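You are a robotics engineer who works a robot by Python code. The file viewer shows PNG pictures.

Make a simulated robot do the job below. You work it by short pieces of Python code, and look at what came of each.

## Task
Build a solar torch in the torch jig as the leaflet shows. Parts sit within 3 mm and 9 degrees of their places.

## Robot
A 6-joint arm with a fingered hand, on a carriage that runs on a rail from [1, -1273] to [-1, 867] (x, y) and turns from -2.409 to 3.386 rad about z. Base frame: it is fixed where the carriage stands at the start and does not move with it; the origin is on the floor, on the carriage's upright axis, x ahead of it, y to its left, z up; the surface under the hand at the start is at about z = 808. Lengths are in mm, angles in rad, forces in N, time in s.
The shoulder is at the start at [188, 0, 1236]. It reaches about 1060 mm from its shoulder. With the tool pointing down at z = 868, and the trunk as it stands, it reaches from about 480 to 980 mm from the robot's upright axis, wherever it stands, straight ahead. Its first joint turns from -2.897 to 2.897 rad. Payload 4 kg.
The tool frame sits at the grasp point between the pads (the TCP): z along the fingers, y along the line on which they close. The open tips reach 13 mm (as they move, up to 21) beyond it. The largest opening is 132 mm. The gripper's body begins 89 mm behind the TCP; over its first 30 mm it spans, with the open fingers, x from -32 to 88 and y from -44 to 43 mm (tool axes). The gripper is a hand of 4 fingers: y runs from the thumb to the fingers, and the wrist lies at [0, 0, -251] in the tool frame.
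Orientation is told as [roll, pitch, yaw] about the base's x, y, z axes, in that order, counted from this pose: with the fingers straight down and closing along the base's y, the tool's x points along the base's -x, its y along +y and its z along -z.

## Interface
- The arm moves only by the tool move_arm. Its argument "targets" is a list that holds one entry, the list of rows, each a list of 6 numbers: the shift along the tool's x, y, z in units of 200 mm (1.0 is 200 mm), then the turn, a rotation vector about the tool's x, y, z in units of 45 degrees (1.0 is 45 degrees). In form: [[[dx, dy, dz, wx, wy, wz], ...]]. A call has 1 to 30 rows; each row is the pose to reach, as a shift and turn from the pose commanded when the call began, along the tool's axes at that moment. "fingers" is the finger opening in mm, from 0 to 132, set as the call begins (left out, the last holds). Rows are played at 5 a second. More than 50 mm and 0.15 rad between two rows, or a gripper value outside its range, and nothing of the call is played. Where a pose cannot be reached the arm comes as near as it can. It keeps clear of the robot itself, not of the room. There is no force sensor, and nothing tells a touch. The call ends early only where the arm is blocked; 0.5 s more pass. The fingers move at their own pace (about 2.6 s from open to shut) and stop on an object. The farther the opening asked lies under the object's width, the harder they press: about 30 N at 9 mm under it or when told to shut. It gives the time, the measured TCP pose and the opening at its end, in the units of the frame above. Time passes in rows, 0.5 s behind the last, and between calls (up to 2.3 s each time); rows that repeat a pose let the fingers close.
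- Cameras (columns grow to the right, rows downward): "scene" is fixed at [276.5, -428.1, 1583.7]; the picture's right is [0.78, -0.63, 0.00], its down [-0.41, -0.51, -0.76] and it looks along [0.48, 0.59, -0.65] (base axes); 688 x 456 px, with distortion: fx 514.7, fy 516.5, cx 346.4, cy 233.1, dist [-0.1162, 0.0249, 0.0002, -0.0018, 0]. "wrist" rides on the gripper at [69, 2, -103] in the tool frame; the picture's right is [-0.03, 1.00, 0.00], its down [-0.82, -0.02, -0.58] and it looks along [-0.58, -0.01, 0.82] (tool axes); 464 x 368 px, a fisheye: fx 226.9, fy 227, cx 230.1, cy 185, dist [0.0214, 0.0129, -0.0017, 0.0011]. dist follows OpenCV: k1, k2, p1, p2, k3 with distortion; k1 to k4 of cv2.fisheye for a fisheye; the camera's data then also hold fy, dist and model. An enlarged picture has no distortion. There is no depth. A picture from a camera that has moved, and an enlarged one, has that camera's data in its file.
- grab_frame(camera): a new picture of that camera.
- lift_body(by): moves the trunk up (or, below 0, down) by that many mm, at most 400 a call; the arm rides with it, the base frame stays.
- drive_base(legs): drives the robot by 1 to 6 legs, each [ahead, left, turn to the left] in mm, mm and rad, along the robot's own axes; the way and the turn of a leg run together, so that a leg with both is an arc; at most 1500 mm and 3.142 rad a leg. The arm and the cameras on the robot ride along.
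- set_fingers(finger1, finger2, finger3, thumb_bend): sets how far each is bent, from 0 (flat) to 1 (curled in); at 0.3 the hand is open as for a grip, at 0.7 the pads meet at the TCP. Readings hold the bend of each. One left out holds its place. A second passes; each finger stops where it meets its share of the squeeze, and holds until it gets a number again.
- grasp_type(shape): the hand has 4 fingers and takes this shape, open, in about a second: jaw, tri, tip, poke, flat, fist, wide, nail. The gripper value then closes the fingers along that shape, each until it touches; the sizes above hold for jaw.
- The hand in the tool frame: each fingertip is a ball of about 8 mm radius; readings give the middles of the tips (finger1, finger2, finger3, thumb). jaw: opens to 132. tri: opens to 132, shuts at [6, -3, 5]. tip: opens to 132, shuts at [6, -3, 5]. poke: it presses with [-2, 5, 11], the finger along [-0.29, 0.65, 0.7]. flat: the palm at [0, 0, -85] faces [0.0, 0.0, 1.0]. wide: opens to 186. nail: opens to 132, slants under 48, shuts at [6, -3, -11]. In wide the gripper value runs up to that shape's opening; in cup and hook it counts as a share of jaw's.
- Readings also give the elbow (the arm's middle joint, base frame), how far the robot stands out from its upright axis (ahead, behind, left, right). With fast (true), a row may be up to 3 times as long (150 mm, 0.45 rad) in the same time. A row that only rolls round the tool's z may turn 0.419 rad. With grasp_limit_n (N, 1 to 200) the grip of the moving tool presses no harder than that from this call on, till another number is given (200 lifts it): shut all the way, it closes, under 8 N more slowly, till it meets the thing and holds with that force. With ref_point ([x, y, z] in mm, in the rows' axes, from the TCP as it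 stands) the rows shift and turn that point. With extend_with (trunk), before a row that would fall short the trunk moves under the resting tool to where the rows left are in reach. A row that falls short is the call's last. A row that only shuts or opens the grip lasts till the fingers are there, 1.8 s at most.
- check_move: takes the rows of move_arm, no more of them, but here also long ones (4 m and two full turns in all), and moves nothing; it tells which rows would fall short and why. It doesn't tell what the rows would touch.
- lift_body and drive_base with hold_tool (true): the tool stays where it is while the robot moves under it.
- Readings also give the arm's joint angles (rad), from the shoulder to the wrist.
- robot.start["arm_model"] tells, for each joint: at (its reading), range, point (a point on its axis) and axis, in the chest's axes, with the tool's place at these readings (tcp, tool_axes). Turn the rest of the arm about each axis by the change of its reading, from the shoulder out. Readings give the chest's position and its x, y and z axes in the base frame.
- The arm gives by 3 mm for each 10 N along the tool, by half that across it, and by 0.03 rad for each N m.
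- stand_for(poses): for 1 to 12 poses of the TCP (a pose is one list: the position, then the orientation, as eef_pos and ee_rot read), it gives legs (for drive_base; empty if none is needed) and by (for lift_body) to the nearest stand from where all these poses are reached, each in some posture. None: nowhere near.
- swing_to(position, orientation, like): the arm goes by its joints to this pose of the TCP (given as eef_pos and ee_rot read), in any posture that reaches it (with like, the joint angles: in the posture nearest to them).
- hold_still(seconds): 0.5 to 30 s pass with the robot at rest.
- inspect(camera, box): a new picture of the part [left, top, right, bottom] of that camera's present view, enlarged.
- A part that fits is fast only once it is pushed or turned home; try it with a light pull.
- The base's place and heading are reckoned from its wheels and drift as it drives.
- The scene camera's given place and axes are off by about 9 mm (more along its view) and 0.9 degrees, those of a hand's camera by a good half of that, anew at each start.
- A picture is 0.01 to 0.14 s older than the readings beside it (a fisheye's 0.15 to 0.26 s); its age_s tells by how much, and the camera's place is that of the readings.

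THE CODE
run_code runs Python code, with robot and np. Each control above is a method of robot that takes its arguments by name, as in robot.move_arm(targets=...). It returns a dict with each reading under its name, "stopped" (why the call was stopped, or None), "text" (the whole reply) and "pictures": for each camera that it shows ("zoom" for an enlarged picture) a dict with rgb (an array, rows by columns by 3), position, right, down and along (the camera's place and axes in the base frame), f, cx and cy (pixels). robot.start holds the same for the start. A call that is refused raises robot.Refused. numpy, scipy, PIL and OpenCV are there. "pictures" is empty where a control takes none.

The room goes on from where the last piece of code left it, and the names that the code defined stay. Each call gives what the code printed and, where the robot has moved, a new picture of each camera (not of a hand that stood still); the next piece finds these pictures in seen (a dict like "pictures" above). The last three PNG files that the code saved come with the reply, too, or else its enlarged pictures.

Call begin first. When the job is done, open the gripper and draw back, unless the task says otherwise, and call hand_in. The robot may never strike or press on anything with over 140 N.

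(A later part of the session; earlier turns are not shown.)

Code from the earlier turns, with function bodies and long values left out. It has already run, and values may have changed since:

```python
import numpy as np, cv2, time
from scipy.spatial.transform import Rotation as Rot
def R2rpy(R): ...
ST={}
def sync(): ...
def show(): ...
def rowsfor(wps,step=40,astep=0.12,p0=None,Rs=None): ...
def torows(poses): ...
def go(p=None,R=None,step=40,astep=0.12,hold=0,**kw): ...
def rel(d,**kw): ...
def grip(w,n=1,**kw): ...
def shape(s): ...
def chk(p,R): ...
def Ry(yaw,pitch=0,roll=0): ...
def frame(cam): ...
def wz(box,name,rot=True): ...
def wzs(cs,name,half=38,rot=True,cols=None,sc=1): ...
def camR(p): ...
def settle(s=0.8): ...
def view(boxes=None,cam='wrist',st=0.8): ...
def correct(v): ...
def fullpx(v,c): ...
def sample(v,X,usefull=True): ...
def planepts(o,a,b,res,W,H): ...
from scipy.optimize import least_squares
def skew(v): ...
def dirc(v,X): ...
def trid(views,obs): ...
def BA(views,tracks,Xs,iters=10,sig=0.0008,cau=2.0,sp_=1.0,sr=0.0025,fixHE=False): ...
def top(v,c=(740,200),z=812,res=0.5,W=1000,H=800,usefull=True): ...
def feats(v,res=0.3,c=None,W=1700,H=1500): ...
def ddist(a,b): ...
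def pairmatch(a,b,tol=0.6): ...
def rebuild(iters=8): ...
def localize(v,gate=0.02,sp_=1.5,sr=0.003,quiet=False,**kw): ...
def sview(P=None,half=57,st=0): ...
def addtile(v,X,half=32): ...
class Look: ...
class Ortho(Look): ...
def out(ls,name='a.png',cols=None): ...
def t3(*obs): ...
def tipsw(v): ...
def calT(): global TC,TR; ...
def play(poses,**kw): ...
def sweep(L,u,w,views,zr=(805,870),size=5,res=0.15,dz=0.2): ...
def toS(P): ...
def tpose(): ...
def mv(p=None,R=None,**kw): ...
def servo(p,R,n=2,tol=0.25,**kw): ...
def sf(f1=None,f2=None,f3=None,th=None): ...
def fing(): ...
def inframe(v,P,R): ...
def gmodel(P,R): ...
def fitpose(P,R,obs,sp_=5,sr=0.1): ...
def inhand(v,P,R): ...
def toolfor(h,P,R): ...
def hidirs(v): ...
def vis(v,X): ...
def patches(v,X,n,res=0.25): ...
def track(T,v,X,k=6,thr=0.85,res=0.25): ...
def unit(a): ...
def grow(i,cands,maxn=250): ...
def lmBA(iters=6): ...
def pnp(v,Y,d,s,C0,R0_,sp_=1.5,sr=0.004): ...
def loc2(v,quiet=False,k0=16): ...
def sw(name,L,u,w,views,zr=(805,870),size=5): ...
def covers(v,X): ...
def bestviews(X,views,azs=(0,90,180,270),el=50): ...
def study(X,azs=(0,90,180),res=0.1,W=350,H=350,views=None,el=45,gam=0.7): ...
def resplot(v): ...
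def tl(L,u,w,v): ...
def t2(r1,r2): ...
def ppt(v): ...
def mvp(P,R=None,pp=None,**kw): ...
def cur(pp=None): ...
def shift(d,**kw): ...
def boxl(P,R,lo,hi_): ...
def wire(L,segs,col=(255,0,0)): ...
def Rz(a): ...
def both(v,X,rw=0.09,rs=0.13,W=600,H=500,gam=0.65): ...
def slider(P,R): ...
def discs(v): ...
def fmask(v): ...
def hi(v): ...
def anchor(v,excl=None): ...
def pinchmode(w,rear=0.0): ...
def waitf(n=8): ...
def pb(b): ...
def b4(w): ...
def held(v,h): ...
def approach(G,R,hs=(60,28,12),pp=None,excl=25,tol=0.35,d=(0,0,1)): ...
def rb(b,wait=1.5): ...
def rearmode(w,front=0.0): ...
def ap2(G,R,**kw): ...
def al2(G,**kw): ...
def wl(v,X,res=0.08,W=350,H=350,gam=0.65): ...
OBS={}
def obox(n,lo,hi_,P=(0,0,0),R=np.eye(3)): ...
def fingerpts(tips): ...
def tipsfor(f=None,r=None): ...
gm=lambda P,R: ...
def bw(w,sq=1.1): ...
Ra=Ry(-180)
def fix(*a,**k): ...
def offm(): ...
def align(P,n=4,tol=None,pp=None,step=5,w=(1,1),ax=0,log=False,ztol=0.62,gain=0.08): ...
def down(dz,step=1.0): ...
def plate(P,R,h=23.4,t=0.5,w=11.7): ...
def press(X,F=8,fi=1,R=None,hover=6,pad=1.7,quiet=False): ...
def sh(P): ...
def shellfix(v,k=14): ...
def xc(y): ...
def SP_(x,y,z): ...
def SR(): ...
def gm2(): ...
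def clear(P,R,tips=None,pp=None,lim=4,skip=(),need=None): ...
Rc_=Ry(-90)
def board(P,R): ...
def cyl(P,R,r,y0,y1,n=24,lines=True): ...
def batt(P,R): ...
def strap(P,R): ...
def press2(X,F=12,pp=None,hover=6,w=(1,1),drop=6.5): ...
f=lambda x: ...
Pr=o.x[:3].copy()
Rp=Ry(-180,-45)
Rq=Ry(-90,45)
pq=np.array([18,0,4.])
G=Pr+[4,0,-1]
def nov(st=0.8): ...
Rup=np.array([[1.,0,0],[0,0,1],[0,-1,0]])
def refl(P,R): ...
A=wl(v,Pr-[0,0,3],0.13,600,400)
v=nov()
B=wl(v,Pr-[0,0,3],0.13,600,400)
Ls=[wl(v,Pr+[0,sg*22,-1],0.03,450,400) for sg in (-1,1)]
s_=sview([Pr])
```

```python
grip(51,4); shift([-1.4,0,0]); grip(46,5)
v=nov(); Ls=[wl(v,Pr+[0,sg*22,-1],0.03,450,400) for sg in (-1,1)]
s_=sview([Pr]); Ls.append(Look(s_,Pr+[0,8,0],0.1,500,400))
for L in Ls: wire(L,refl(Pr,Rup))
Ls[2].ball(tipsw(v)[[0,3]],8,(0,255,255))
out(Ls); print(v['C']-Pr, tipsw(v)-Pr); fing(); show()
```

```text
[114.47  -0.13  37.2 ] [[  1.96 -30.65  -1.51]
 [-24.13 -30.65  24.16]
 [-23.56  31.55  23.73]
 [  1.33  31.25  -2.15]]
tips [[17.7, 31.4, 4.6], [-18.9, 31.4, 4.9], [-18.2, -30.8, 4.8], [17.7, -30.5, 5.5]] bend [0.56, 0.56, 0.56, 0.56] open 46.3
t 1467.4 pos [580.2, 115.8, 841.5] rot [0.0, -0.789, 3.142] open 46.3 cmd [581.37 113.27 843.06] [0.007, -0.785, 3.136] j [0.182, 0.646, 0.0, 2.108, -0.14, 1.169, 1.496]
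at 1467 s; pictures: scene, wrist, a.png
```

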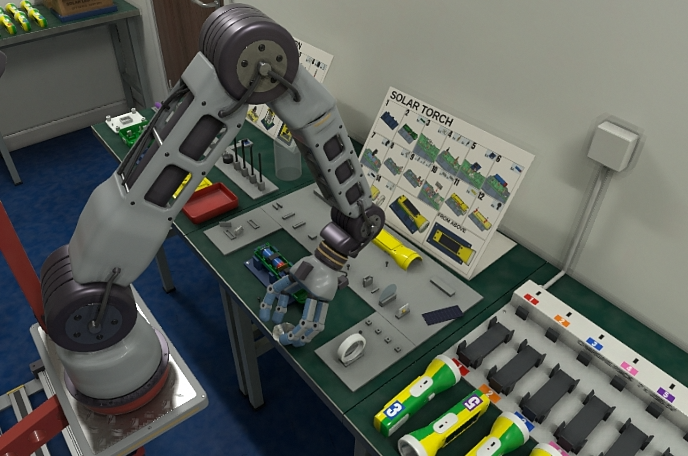

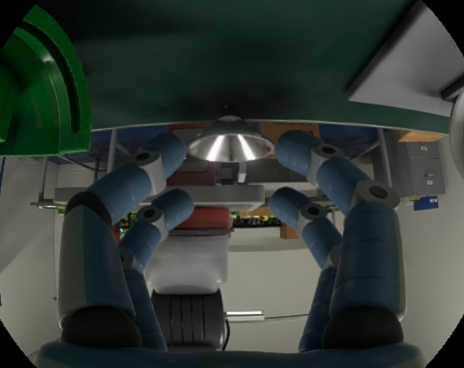

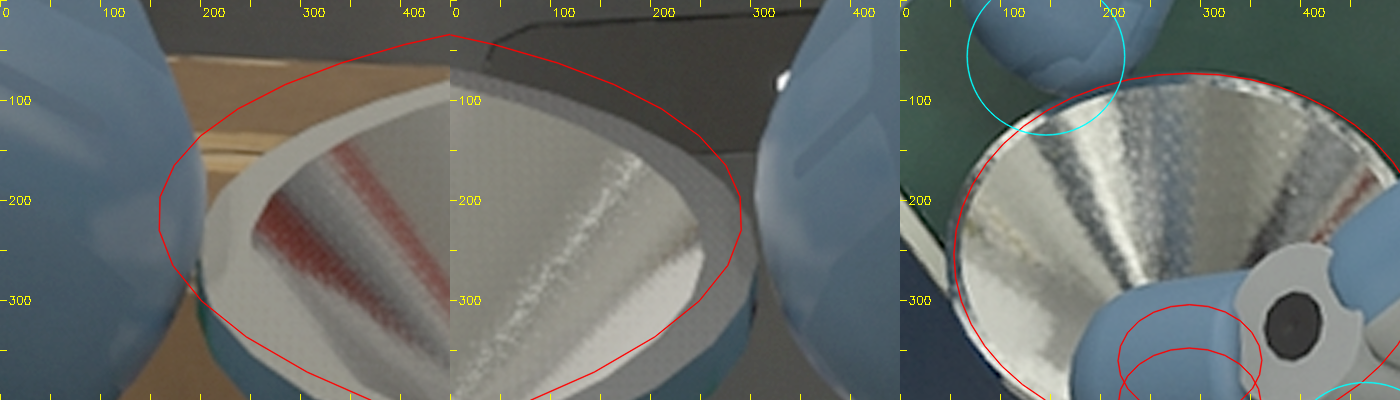

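```python
grip(50,3); shift([0,0,-2],step=1); grip(46,5)
v=nov(); A=wl(v,Pr-[0,0,3],0.1,700,400); wire(A,refl(Pr,Rup)); fing()
grip(41.5,8,grasp_limit_n=5); v=nov(); B=wl(v,Pr-[0,0,3],0.1,700,400); wire(B,refl(Pr,Rup)); fing()
out([A,B])
```

```text
tips [[17.7, 31.6, 6.0], [-17.4, 30.7, 6.2], [-18.0, -31.1, 5.8], [17.7, -31.1, 5.1]] bend [0.56, 0.56, 0.56, 0.55] open 46.5
tips [[18.6, 29.3, 6.7], [-17.6, 27.8, 5.3], [-17.8, -27.6, 5.1], [17.6, -28.9, 6.5]] bend [0.57, 0.58, 0.58, 0.58] open 40.8
at 1474 s; pictures: scene, wrist, a.png
```

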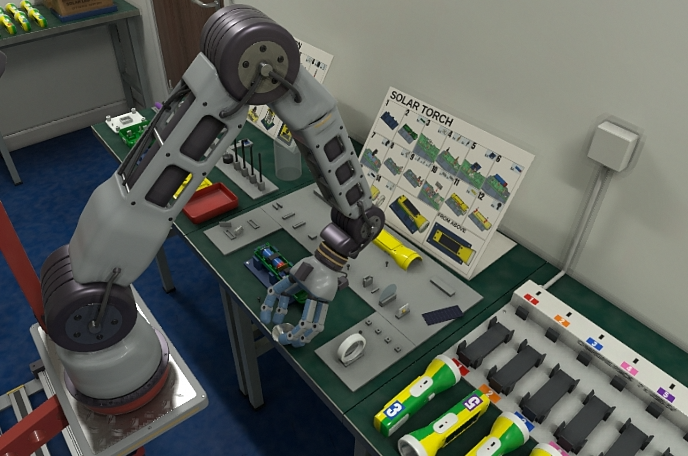

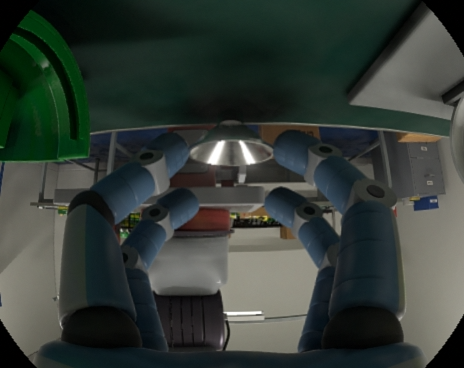

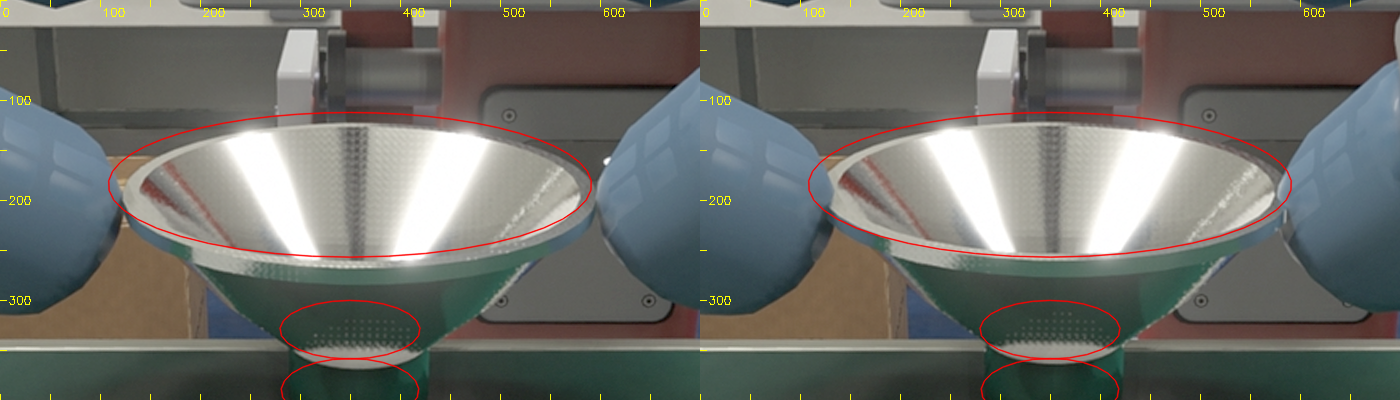

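```python
hr=inhand(v,Pr,Rup)
shift([1,0,4],step=2); shift([25,0,4],step=8)
v=nov(); P,R=held(v,hr); A,B=both(v,P-[0,0,5],0.1,0.15,700,450); wire(A,refl(P,R)); wire(B,refl(P,R)); out([A,B]); fing()
```

```text
tips [[18.6, 29.3, 6.7], [-17.6, 27.8, 5.3], [-17.8, -27.6, 5.1], [17.6, -28.9, 6.5]] bend [0.57, 0.58, 0.58, 0.58] open 40.5
at 1477 s; pictures: scene, wrist, a.png
```

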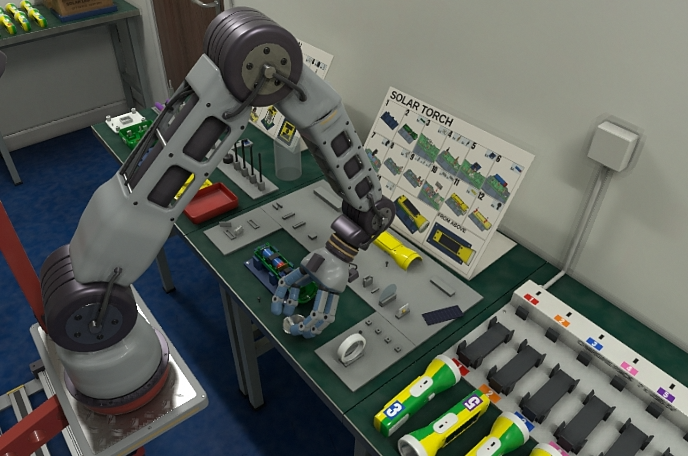

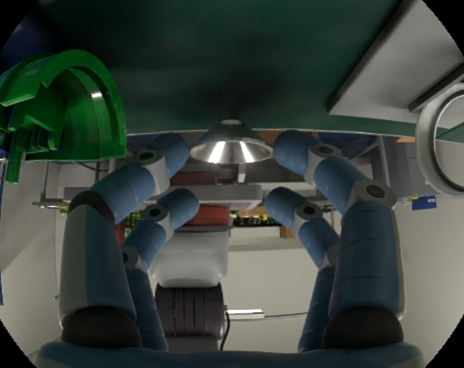

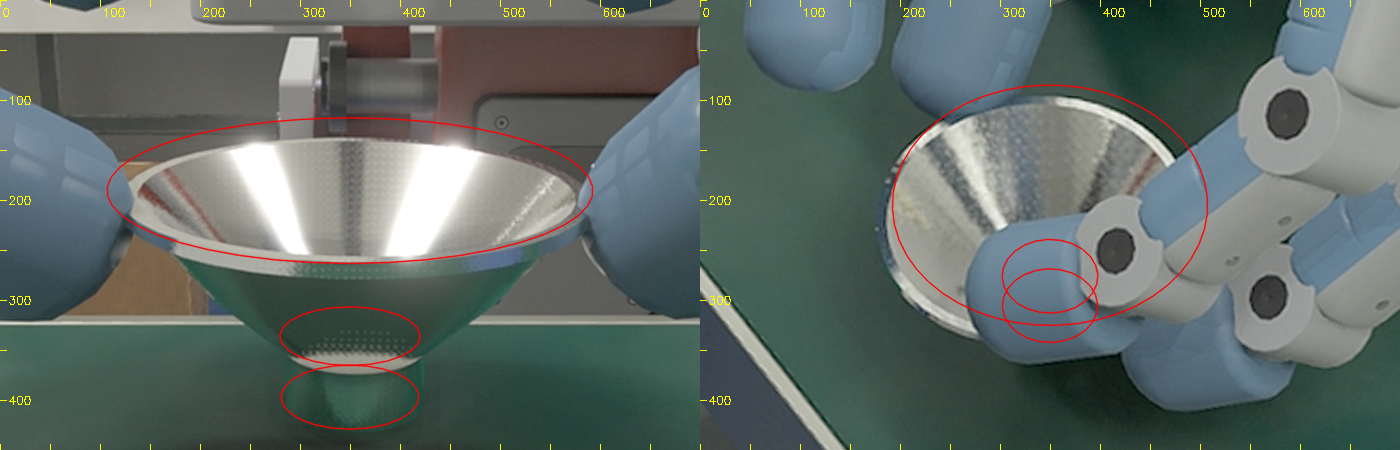

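```python
A0=A
shift([0,0,-4],step=4)
v=nov(0); P,R=held(v,hr); A1=wl(v,P-[0,0,5],0.1,700,450); wire(A1,refl(P,R)); t1=ST['r']['time_s']
v=nov(1.5); A2=wl(v,P-[0,0,5],0.1,700,450); wire(A2,refl(P,R)); print(t1,ST['r']['time_s']); fing()
out([A1,A2])
```

```text
1477.7 1479.2
tips [[18.6, 29.3, 6.7], [-17.6, 27.8, 5.3], [-17.8, -27.6, 5.1], [17.6, -28.9, 6.5]] bend [0.57, 0.58, 0.58, 0.58] open 40.5
at 1479 s; pictures: scene, wrist, a.png
```

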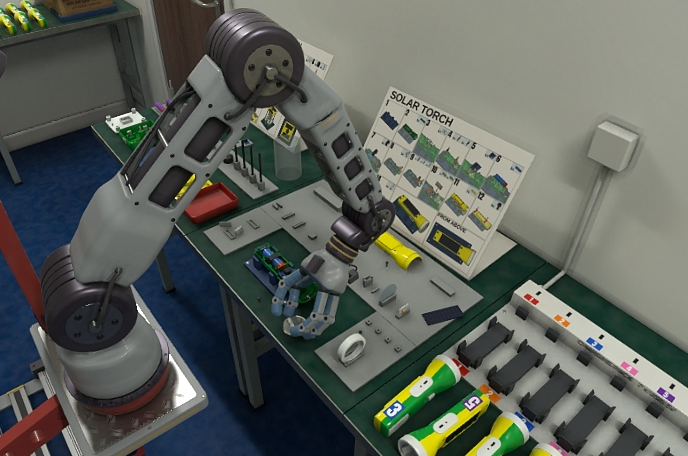

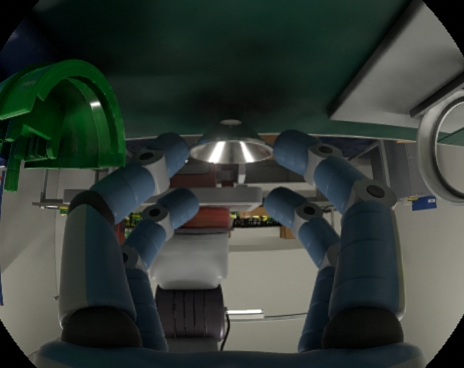

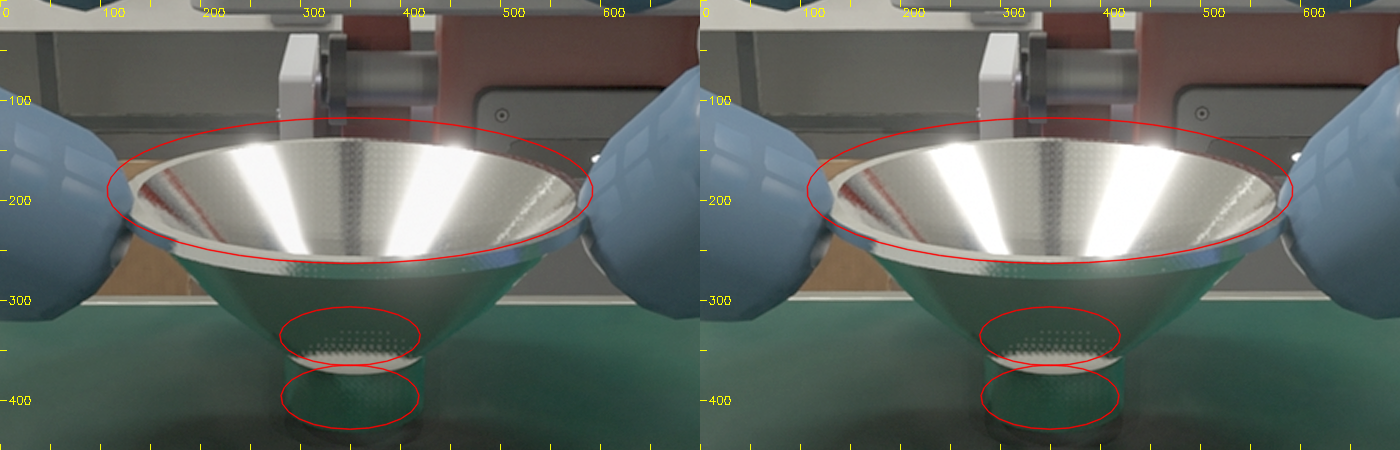

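```python
OBS.pop('reflector',None)
c=cur(pq); print(c)
for P_,R_ in ((c+[0,0,25],Rp),([660,105,865],Rp),([690,100,865],Ry(-180,-22)),([690,100,862],Ra)): clear(P_,R_,pp=pq,need=2)
mvp(c+[0,0,25],Rp,pp=pq,step=10); mvp([660,105,865],Rp,pp=pq,step=12); mvp([690,100,862],Ra,pp=pq,step=10,astep=0.06)
v=fix(); P,R=held(v,hr); A,B=both(v,P+R@[0,5,0],0.1,0.15,700,450); wire(A,refl(P,R)); wire(B,refl(P,R)); out([A,B]); fing()
```

```text
[613.68 115.72 828.07]
clear: ok
clear: ok
clear: ok
clear: ok
loc 89/224 med 0.00053 sd 0.07 tool [674.    99.19 865.76] [   0.4     0.1  -179.97] -cmd [-1.58  1.65 -1.67]
tips [[18.6, 29.3, 6.7], [-17.6, 27.8, 5.3], [-17.8, -27.6, 5.1], [17.6, -28.9, 6.5]] bend [0.57, 0.58, 0.58, 0.58] open 40.5
at 1486 s; pictures: scene, wrist, a.png
```

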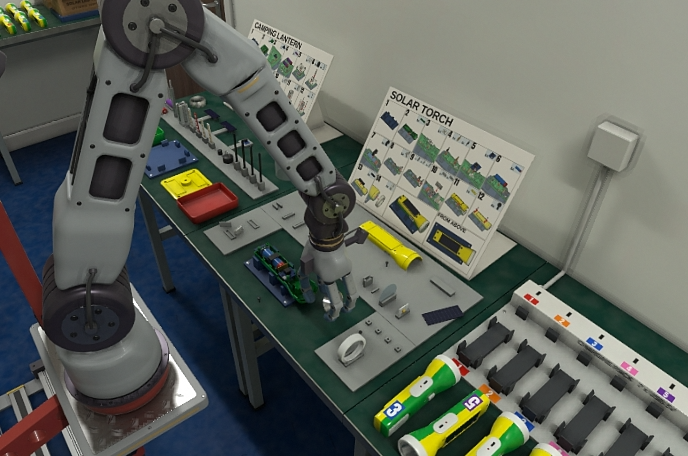

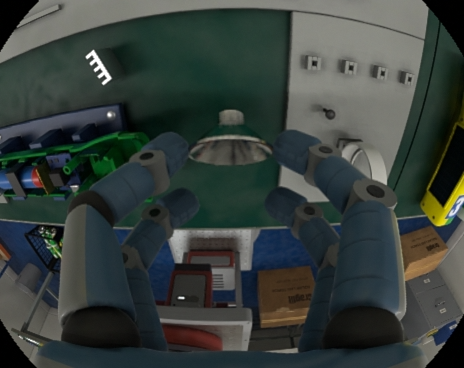

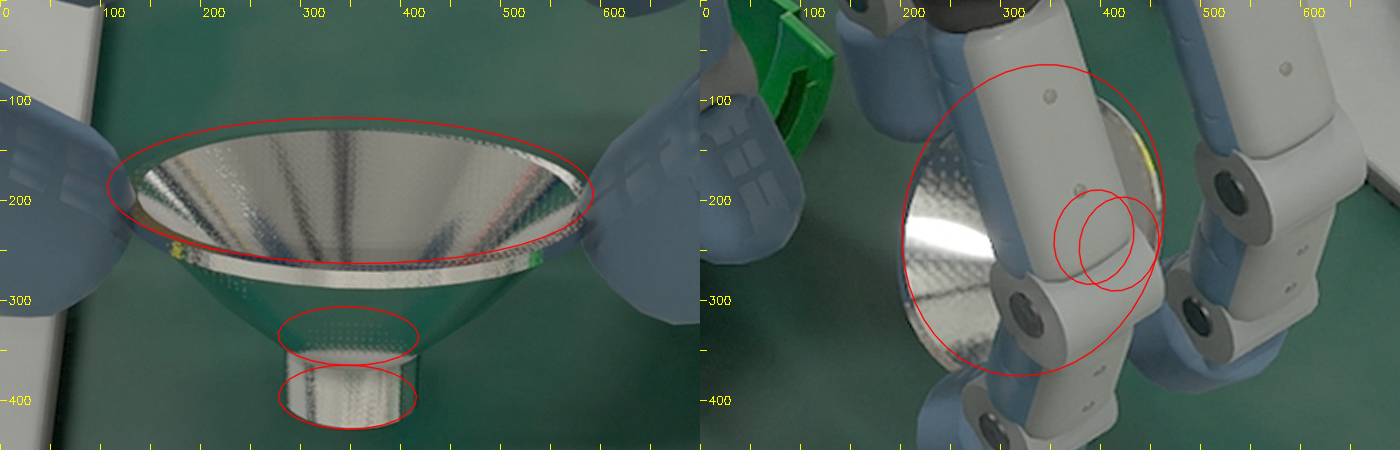

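```python
for P_,R_ in (([685,100,885],Ra),([685,100,885],Ry(-135)),([685,100,885],Rc_),([675,115,885],Ry(-90,22)),([670,130,885],Rq),(SP_(0,165,885),Rq),(SP_(0,165.2,851.6),Rq)): clear(P_,R_,pp=pq)
mvp([685,100,885],Ra,pp=pq,step=12); mvp([685,100,885],Rc_,pp=pq,astep=0.09); mvp([670,130,885],Rq,pp=pq,step=10,astep=0.06)
v=fix(); shellfix(v); P,R=held(v,hr); A,B=both(v,P+R@[0,5,0],0.1,0.15,700,550); wire(A,refl(P,R)); wire(B,refl(P,R)); out([A,B]); fing(); show()
```

```text
clear: ok
clear: ok
clear: ok
clear: ok
clear: ok
clear: ok
clear: ['sh_wallH+-f1tip -2.4', 'sh_neck+-f1tip -1.5', 'sh_wallH--thtip -3.4', 'sh_neck--thtip -3.8']
loc 102/388 med 0.00054 sd 0.04 tool [671.12 116.48 876.12] [ -0.22  45.23 -90.09] -cmd [-0.46  3.69 -0.66]
shell n 11 shift [ 1.07 -0.36] yaw 0.21 med 0.11
tips [[18.6, 29.3, 6.7], [-17.6, 27.8, 5.3], [-17.8, -27.6, 5.1], [17.6, -28.9, 6.5]] bend [0.57, 0.58, 0.58, 0.58] open 40.5
t 1494.7 pos [670.8, 113.5, 875.5] rot [-0.004, 0.792, -1.574] open 40.5 cmd [671.58 112.79 876.77] [-0.002, 0.787, -1.573] j [0.616, 0.564, 0.0, 2.138, 0.709, 1.093, -1.166]
at 1495 s; pictures: scene, wrist, a.png
```

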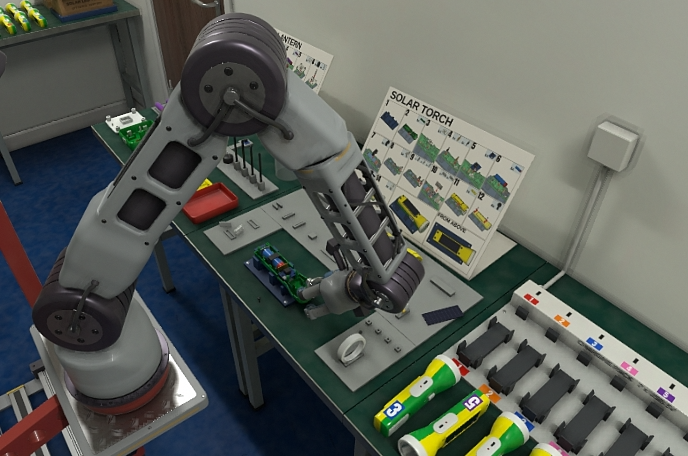

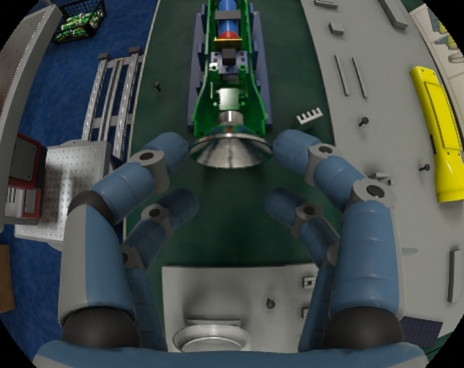

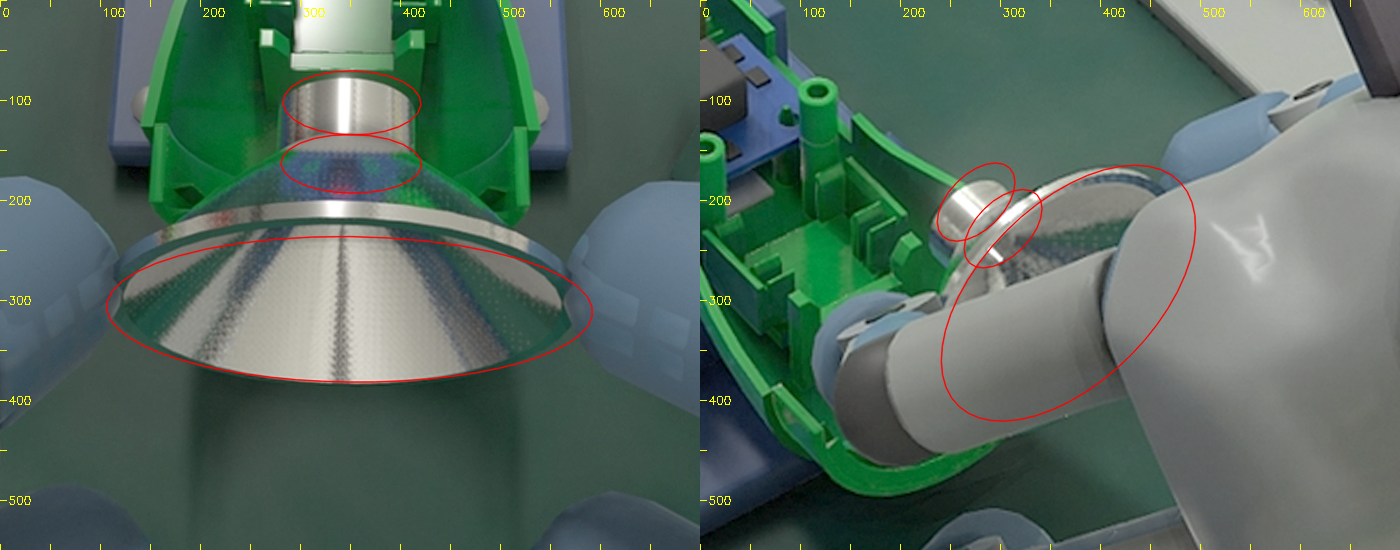

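```python
libT='''
def fitcirc(P,R,obs,sp_=3,sr=0.1):
    """obs: (Look, radius, y along the part's axis, [(u,v),...])"""
    t=np.linspace(0,2*np.pi,721)
    def f(x):
        Q=Rot.from_rotvec(x[3:]).as_matrix()@R; r=[]
        for L,rad,y,uv in obs:
            c=L.px(P+x[:3]+np.stack([rad*np.cos(t),np.full_like(t,y),rad*np.sin(t)],1)@Q.T)
            for q in uv:
                k=np.linalg.norm(c[:-1]-q,axis=1).argmin(); d=unit(c[k+1]-c[k]); e=np.array(q)-c[k]; r.append((d[0]*e[1]-d[1]*e[0])*L.res/0.15)
        return np.concatenate([r,x[:3]/sp_,x[3:]/sr])
    o=least_squares(f,np.zeros(6),x_scale=[1,1,1,.02,.02,.02],diff_step=None); x=o.x
    print('fit',x[:3],np.degrees(x[3:]),'res',o.fun[:-6].round(1)); return P+x[:3],Rot.from_rotvec(x[3:]).as_matrix()@R
'''
exec(libT); open('lib.py','a').write(libT)
P1,R1=fitcirc(P,R,[(A,23.55,0,[(345,217),(345,384),(200,367),(500,365),(200,239),(500,240),(130,330),(560,335)]),(A,7.25,24,[(345,78)]),(B,23.55,0,[(420,171),(330,205),(290,250)])])
A.draw(); B.draw()
for L in (A,B): wire(L,refl(P1,R1)+cyl(P1,R1,23.55,2,2,48,False)[:1])
out([A,B]); print(P1,R1[:,1],cur(pq)-P1)
```

```text
fit [ 0.16  1.88 -4.03] [-3.04 -0.13  1.13] res [ 1.4 -0.6  0.2  0.4  0.5 -2.  -0.6 -1.1 -1.   0.5  2.2 -3.1]
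[672.03 130.59 879.43] [-0.02  1.   -0.05] [-0.9   1.41  6.65]
at 1495 s; pictures: a.png
```

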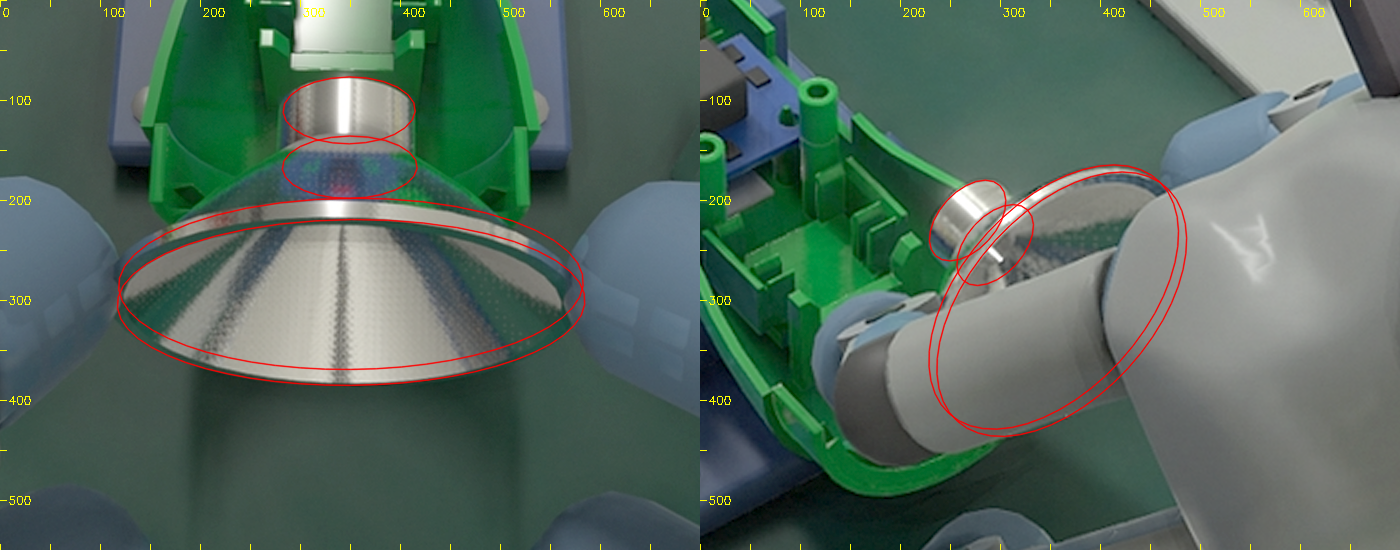

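```python
P1=P1-[0.3,0,0]; hr=inhand(v,P1,R1); ppr=hr[0]
Pt=SP_(0,164.4,845.4)
# only correct the droop and the yaw of the axis
ax=R1[:,1]; want=SR()[:,1]; Rfix=Rot.from_rotvec(np.cross(ax,want)*[1,1,0.5]).as_matrix(); Rq2=Rfix@v['tR']; print(np.degrees(R2rpy(Rq2)))
clear(Pt+[0,0,26],Rq2,pp=ppr,need=2)
mvp(Pt+[0,0,30],Rq2,pp=ppr,step=10); v=align(Pt+[0,0,26],pp=ppr,n=2); shellfix(v); Pt=SP_(0,164.4,845.4)
P,R=held(v,hr); A,B=both(v,P+R@[0,8,-8],0.1,0.15,700,600)
for L in (A,B): wire(L,refl(P,R)); wire(L,refl(Pt,SR()),(0,255,255))
out([A,B])
```

```text
[ -0.24  48.04 -90.77]
clear: ok
align n 42 err [-0.25  0.38  0.21] rpy [ -0.14  47.91 -90.84]
shell n 13 shift [ 0.96 -0.52] yaw 0.27 med 0.06
at 1500 s; pictures: scene, wrist, a.png
```

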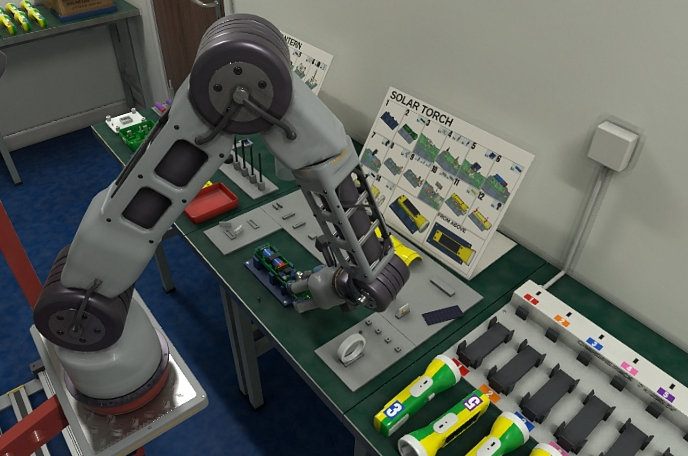

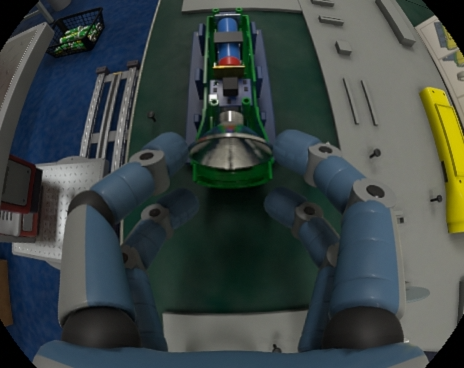

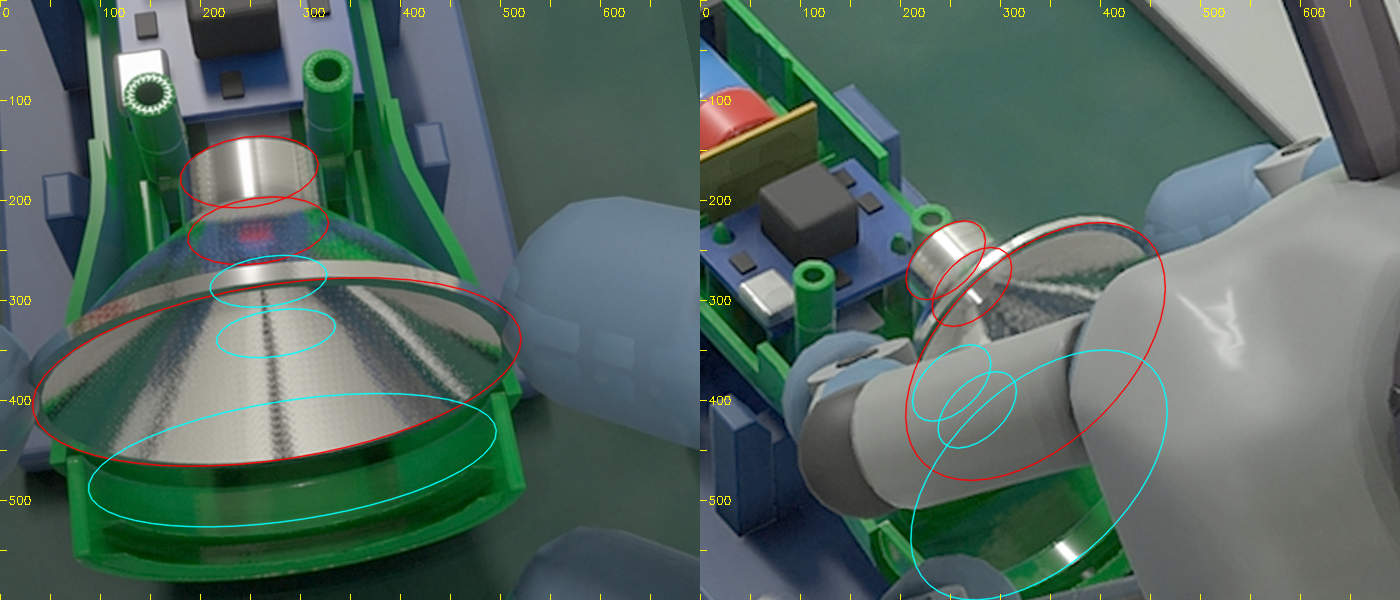

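```python
anchor(v,(P,35)); v=align(Pt+[0,0,16],pp=ppr,n=1,step=3); anchor(v,(P,35)); v=align(Pt+[0,0,8],pp=ppr,n=2,step=3)
P,R=held(v,hr); addtile(v,P+[0,5,0],70); A=Look(v,P+[0,6,-3],0.1,700,600,up=(0,1,0),gam=0.65); B=Look(sview([P]),P+[0,8,-3],0.13,700,600,gam=0.65)
for L in (A,B): wire(L,refl(P,R))
out([A,B]); print(P-Pt)
```

```text
align n 113 err [-0.3   0.61  0.18] rpy [ -0.16  47.92 -90.84]
align n 133 err [0.41 0.07 0.24] rpy [ -0.18  47.91 -90.83]
[0.41 0.07 8.24]
at 1503 s; pictures: scene, wrist, a.png
```

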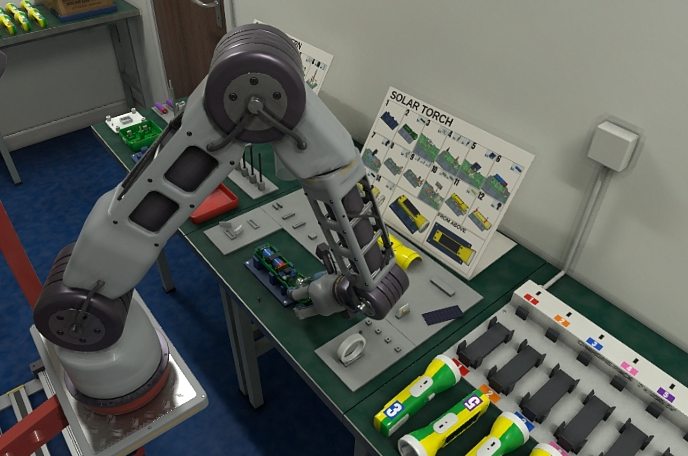

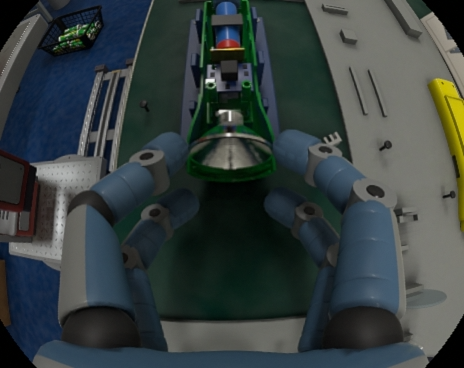

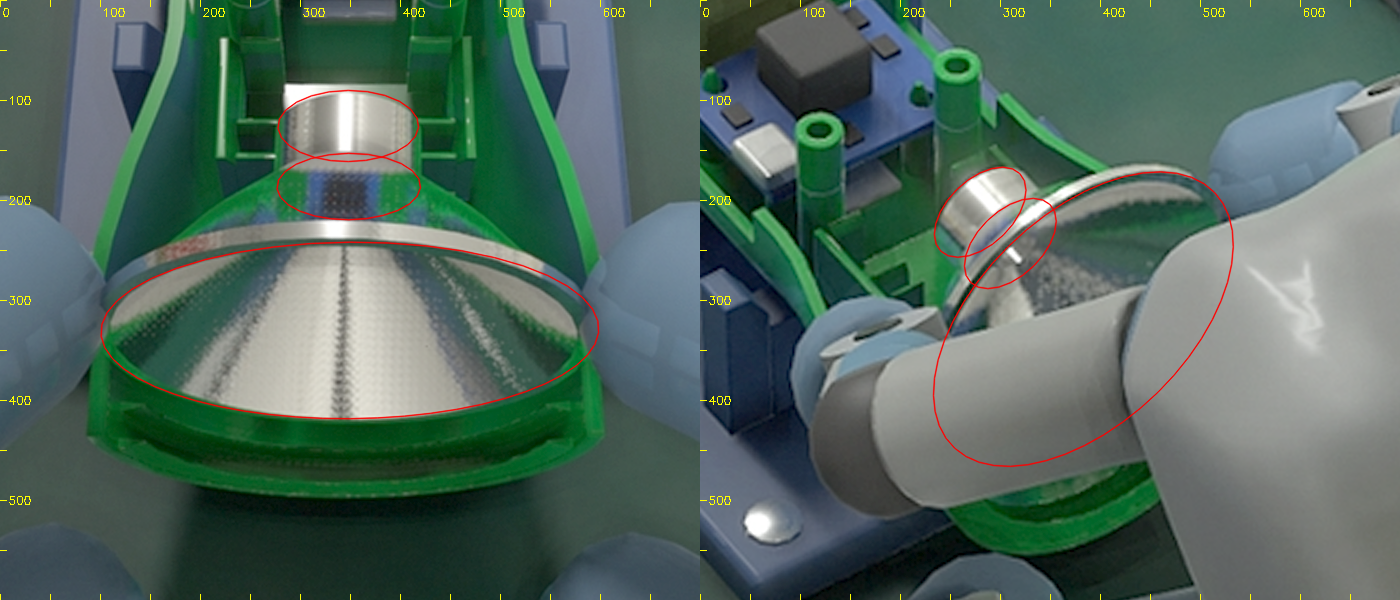

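```python
down(4); v=fix(quiet=True); print(cur(ppr)-Pt); down(3); v=fix(quiet=True); print(cur(ppr)-Pt); shellfix(v)
P,R=held(v,hr); addtile(v,P+[0,5,0],70); A=Look(v,P+[0,6,-3],0.1,700,600,up=(0,1,0),gam=0.65); B=Look(sview([P]),P+[0,8,-3],0.13,700,600,gam=0.65)
for L in (A,B): wire(L,refl(P,R))
out([A,B]); fing()
```

```text
[0.93 0.86 4.49]
[0.91 0.86 2.07]
shell n 6 shift [ 0.91 -0.26] yaw 0.33 med 0.08
tips [[18.6, 29.3, 6.7], [-17.6, 27.8, 5.3], [-17.8, -27.6, 5.1], [17.6, -28.9, 6.5]] bend [0.57, 0.58, 0.58, 0.58] open 40.5
at 1507 s; pictures: scene, wrist, a.png
```

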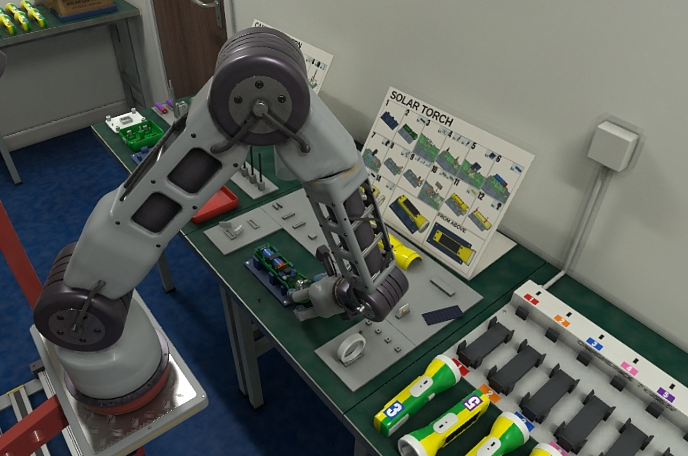

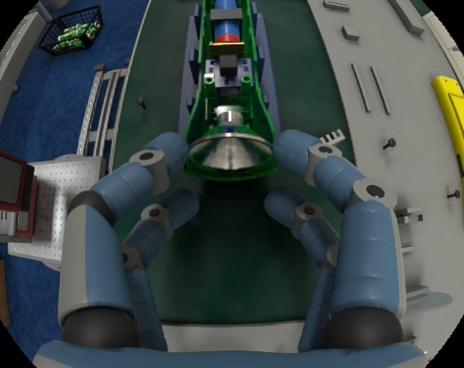

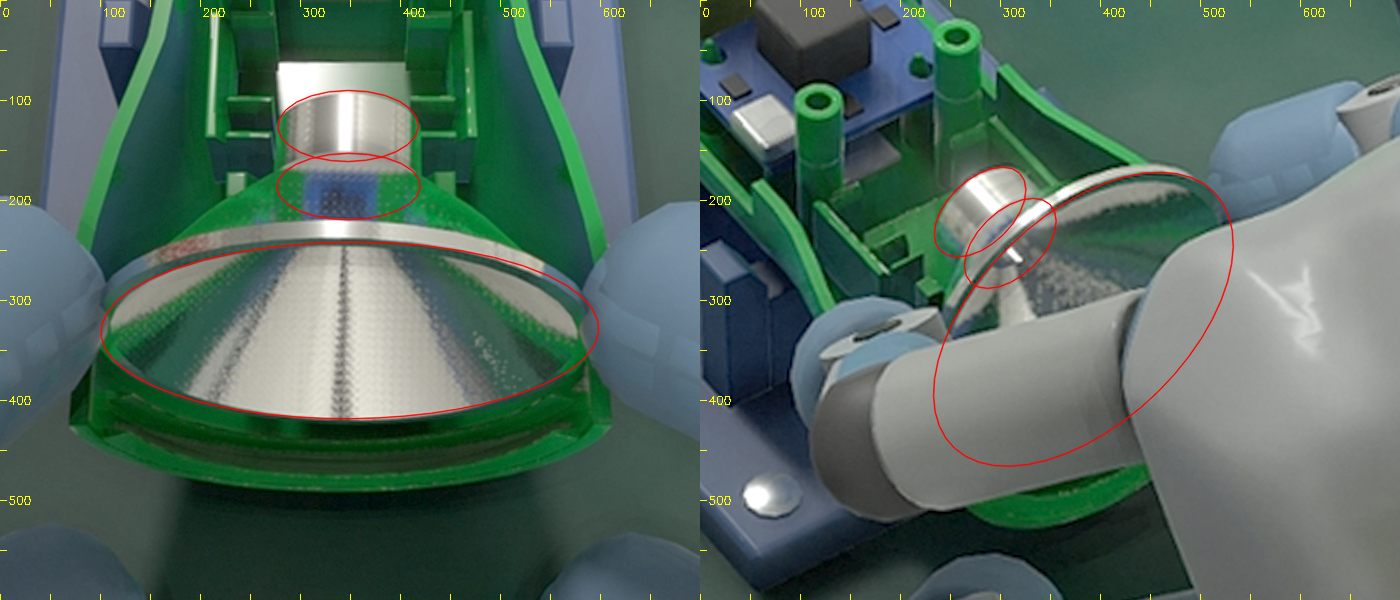

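```python
v=align(Pt+[0,0,1.0],pp=ppr,n=2,step=1); print(cur(ppr)-Pt)
P,R=held(v,hr); addtile(v,P+[0,5,0],70); A=Look(v,P+[0,6,-3],0.1,700,600,up=(0,1,0),gam=0.65); wire(A,refl(P,R))
grip(56,5); v=fix(quiet=True); addtile(v,P+[0,5,0],70); B=Look(v,P+[0,6,-3],0.1,700,600,up=(0,1,0),gam=0.65); wire(B,refl(Pt,SR()))
out([A,B]); fing()
```

```text
align n 116 err [0.27 0.11 0.08] rpy [ -0.18  47.92 -90.81]
[0.27 0.11 1.08]
tips [[18.9, 36.5, 5.8], [-18.0, 35.0, 5.3], [-17.6, -36.0, 5.3], [17.6, -36.6, 5.2]] bend [0.53, 0.53, 0.53, 0.54] open 55.0
at 1511 s; pictures: scene, wrist, a.png
```

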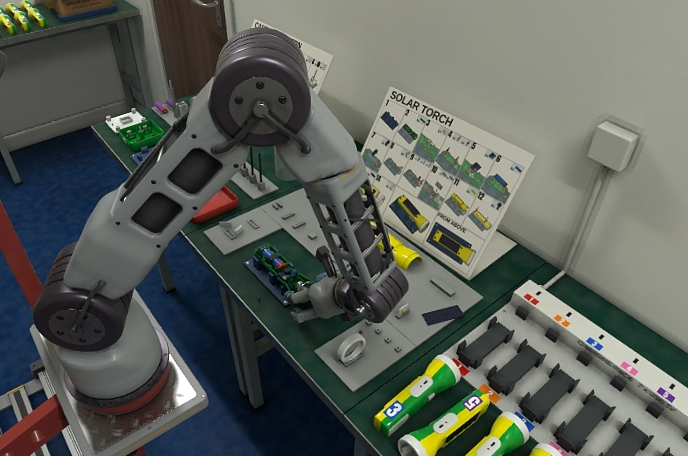

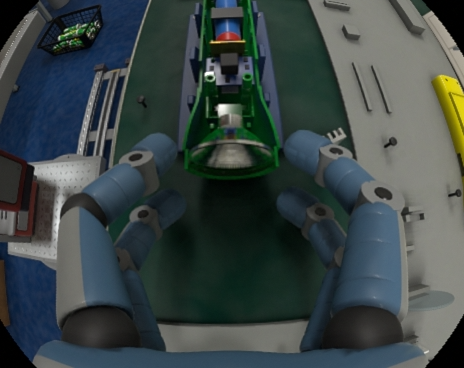

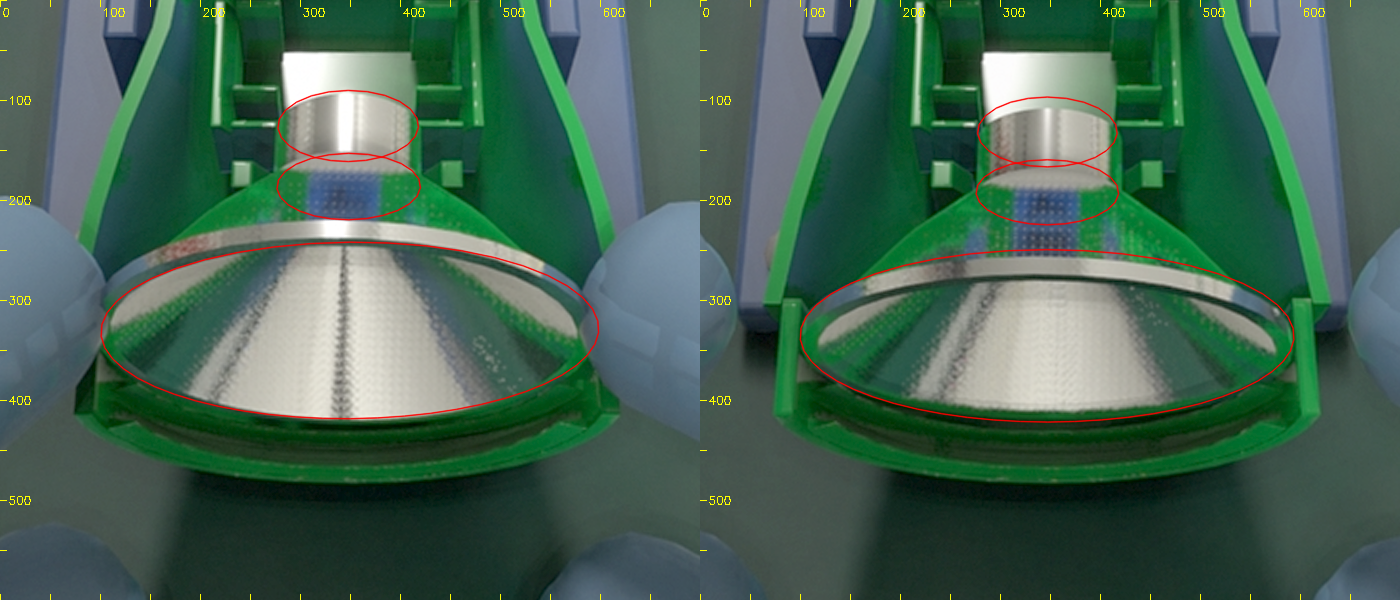

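```python
v0=v; A0=B
grip(70,3); shift([0,-6,40],step=8); mvp(SP_(0,170,905),Rc_,pp=pq,step=15)
v=fix(); shellfix(v); Pt=SP_(0,164.4,845.4); addtile(v,Pt+[0,10,0],60); A=Ortho(v,Pt+[0,12,0],0.1,650,600,a=(1,0,0),b=(0,-1,0),gam=0.65); B=Look(sview([Pt]),Pt+[0,10,0],0.11,700,600,gam=0.65)
for L in (A,B): wire(L,refl(Pt,SR()))
out([A,B]); print(v['C']-Pt)
```

```text
loc 156/372 med 0.00046 sd 0.04 tool [670.56 149.29 907.51] [ -0.18  -0.08 -89.85] -cmd [-0.74  1.24 -1.36]
shell n 17 shift [ 1.03 -0.25] yaw 0.24 med 0.06
[  1.48  55.16 164.34]
at 1516 s; pictures: scene, wrist, a.png
```

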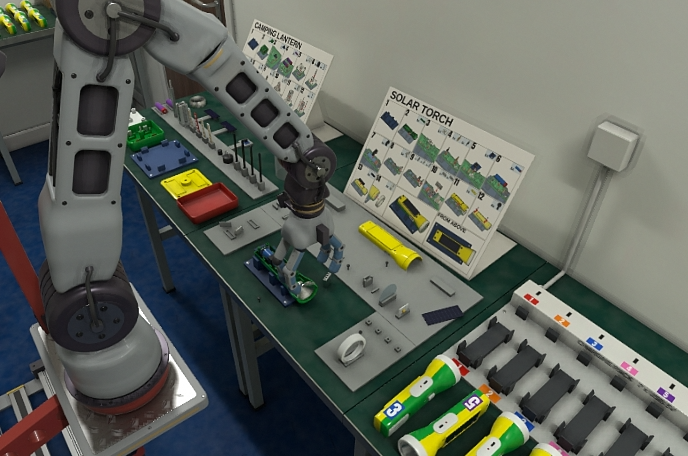

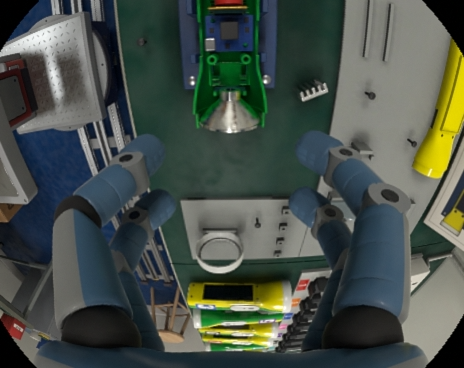

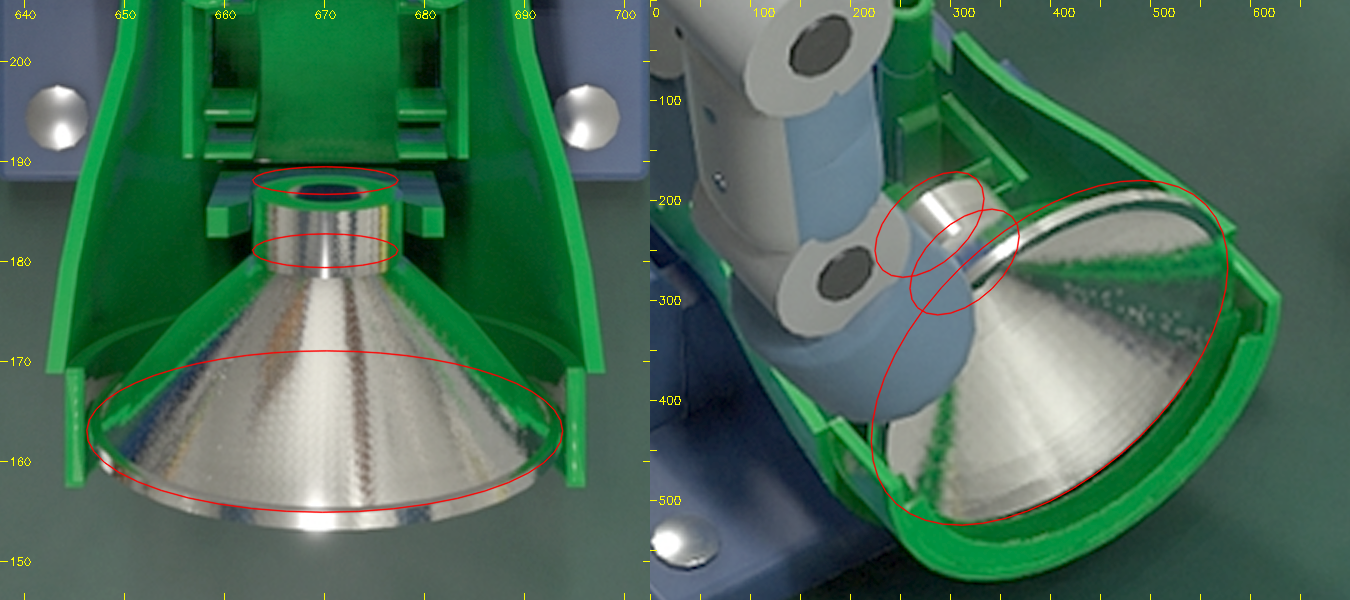

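```python
P2,R2=fitcirc(Pt,SR(),[(A,23.55,0,[(325,529),(200,520),(450,519)]),(A,23.55,2,[(325,505)]),(A,7.25,24,[(325,208)]),(B,23.55,2,[(490,189),(400,213),(350,250)]),(B,23.55,0,[(490,198),(578,262),(250,500),(480,442)]),(B,7.25,24,[(300,175)]),(A0,23.55,0,[(345,275),(200,285),(500,288)]),(A0,23.55,2,[(345,257)]),(A0,7.25,24,[(345,108)])])
print(P2-Pt,R2[:,1])
for L in (A,B,A0): L.draw(); wire(L,refl(P2,R2)+cyl(P2,R2,23.55,2,2,48,False)[:1])
out([A,B,A0],cols=2)
```

```text
fit [ 0.46 -0.6  -1.25] [3.79 3.02 0.68] res [ 1.3 -2.1 -1.9  2.3 -1.  -2.9 -0.5 -3.8 -0.3 -3.4 -5.1 -1.4  0.7  1.6  5.4  1.3 -2.  -3.6]
[ 0.46 -0.6  -1.25] [-0.01  1.    0.07]
at 1516 s; pictures: a.png
```

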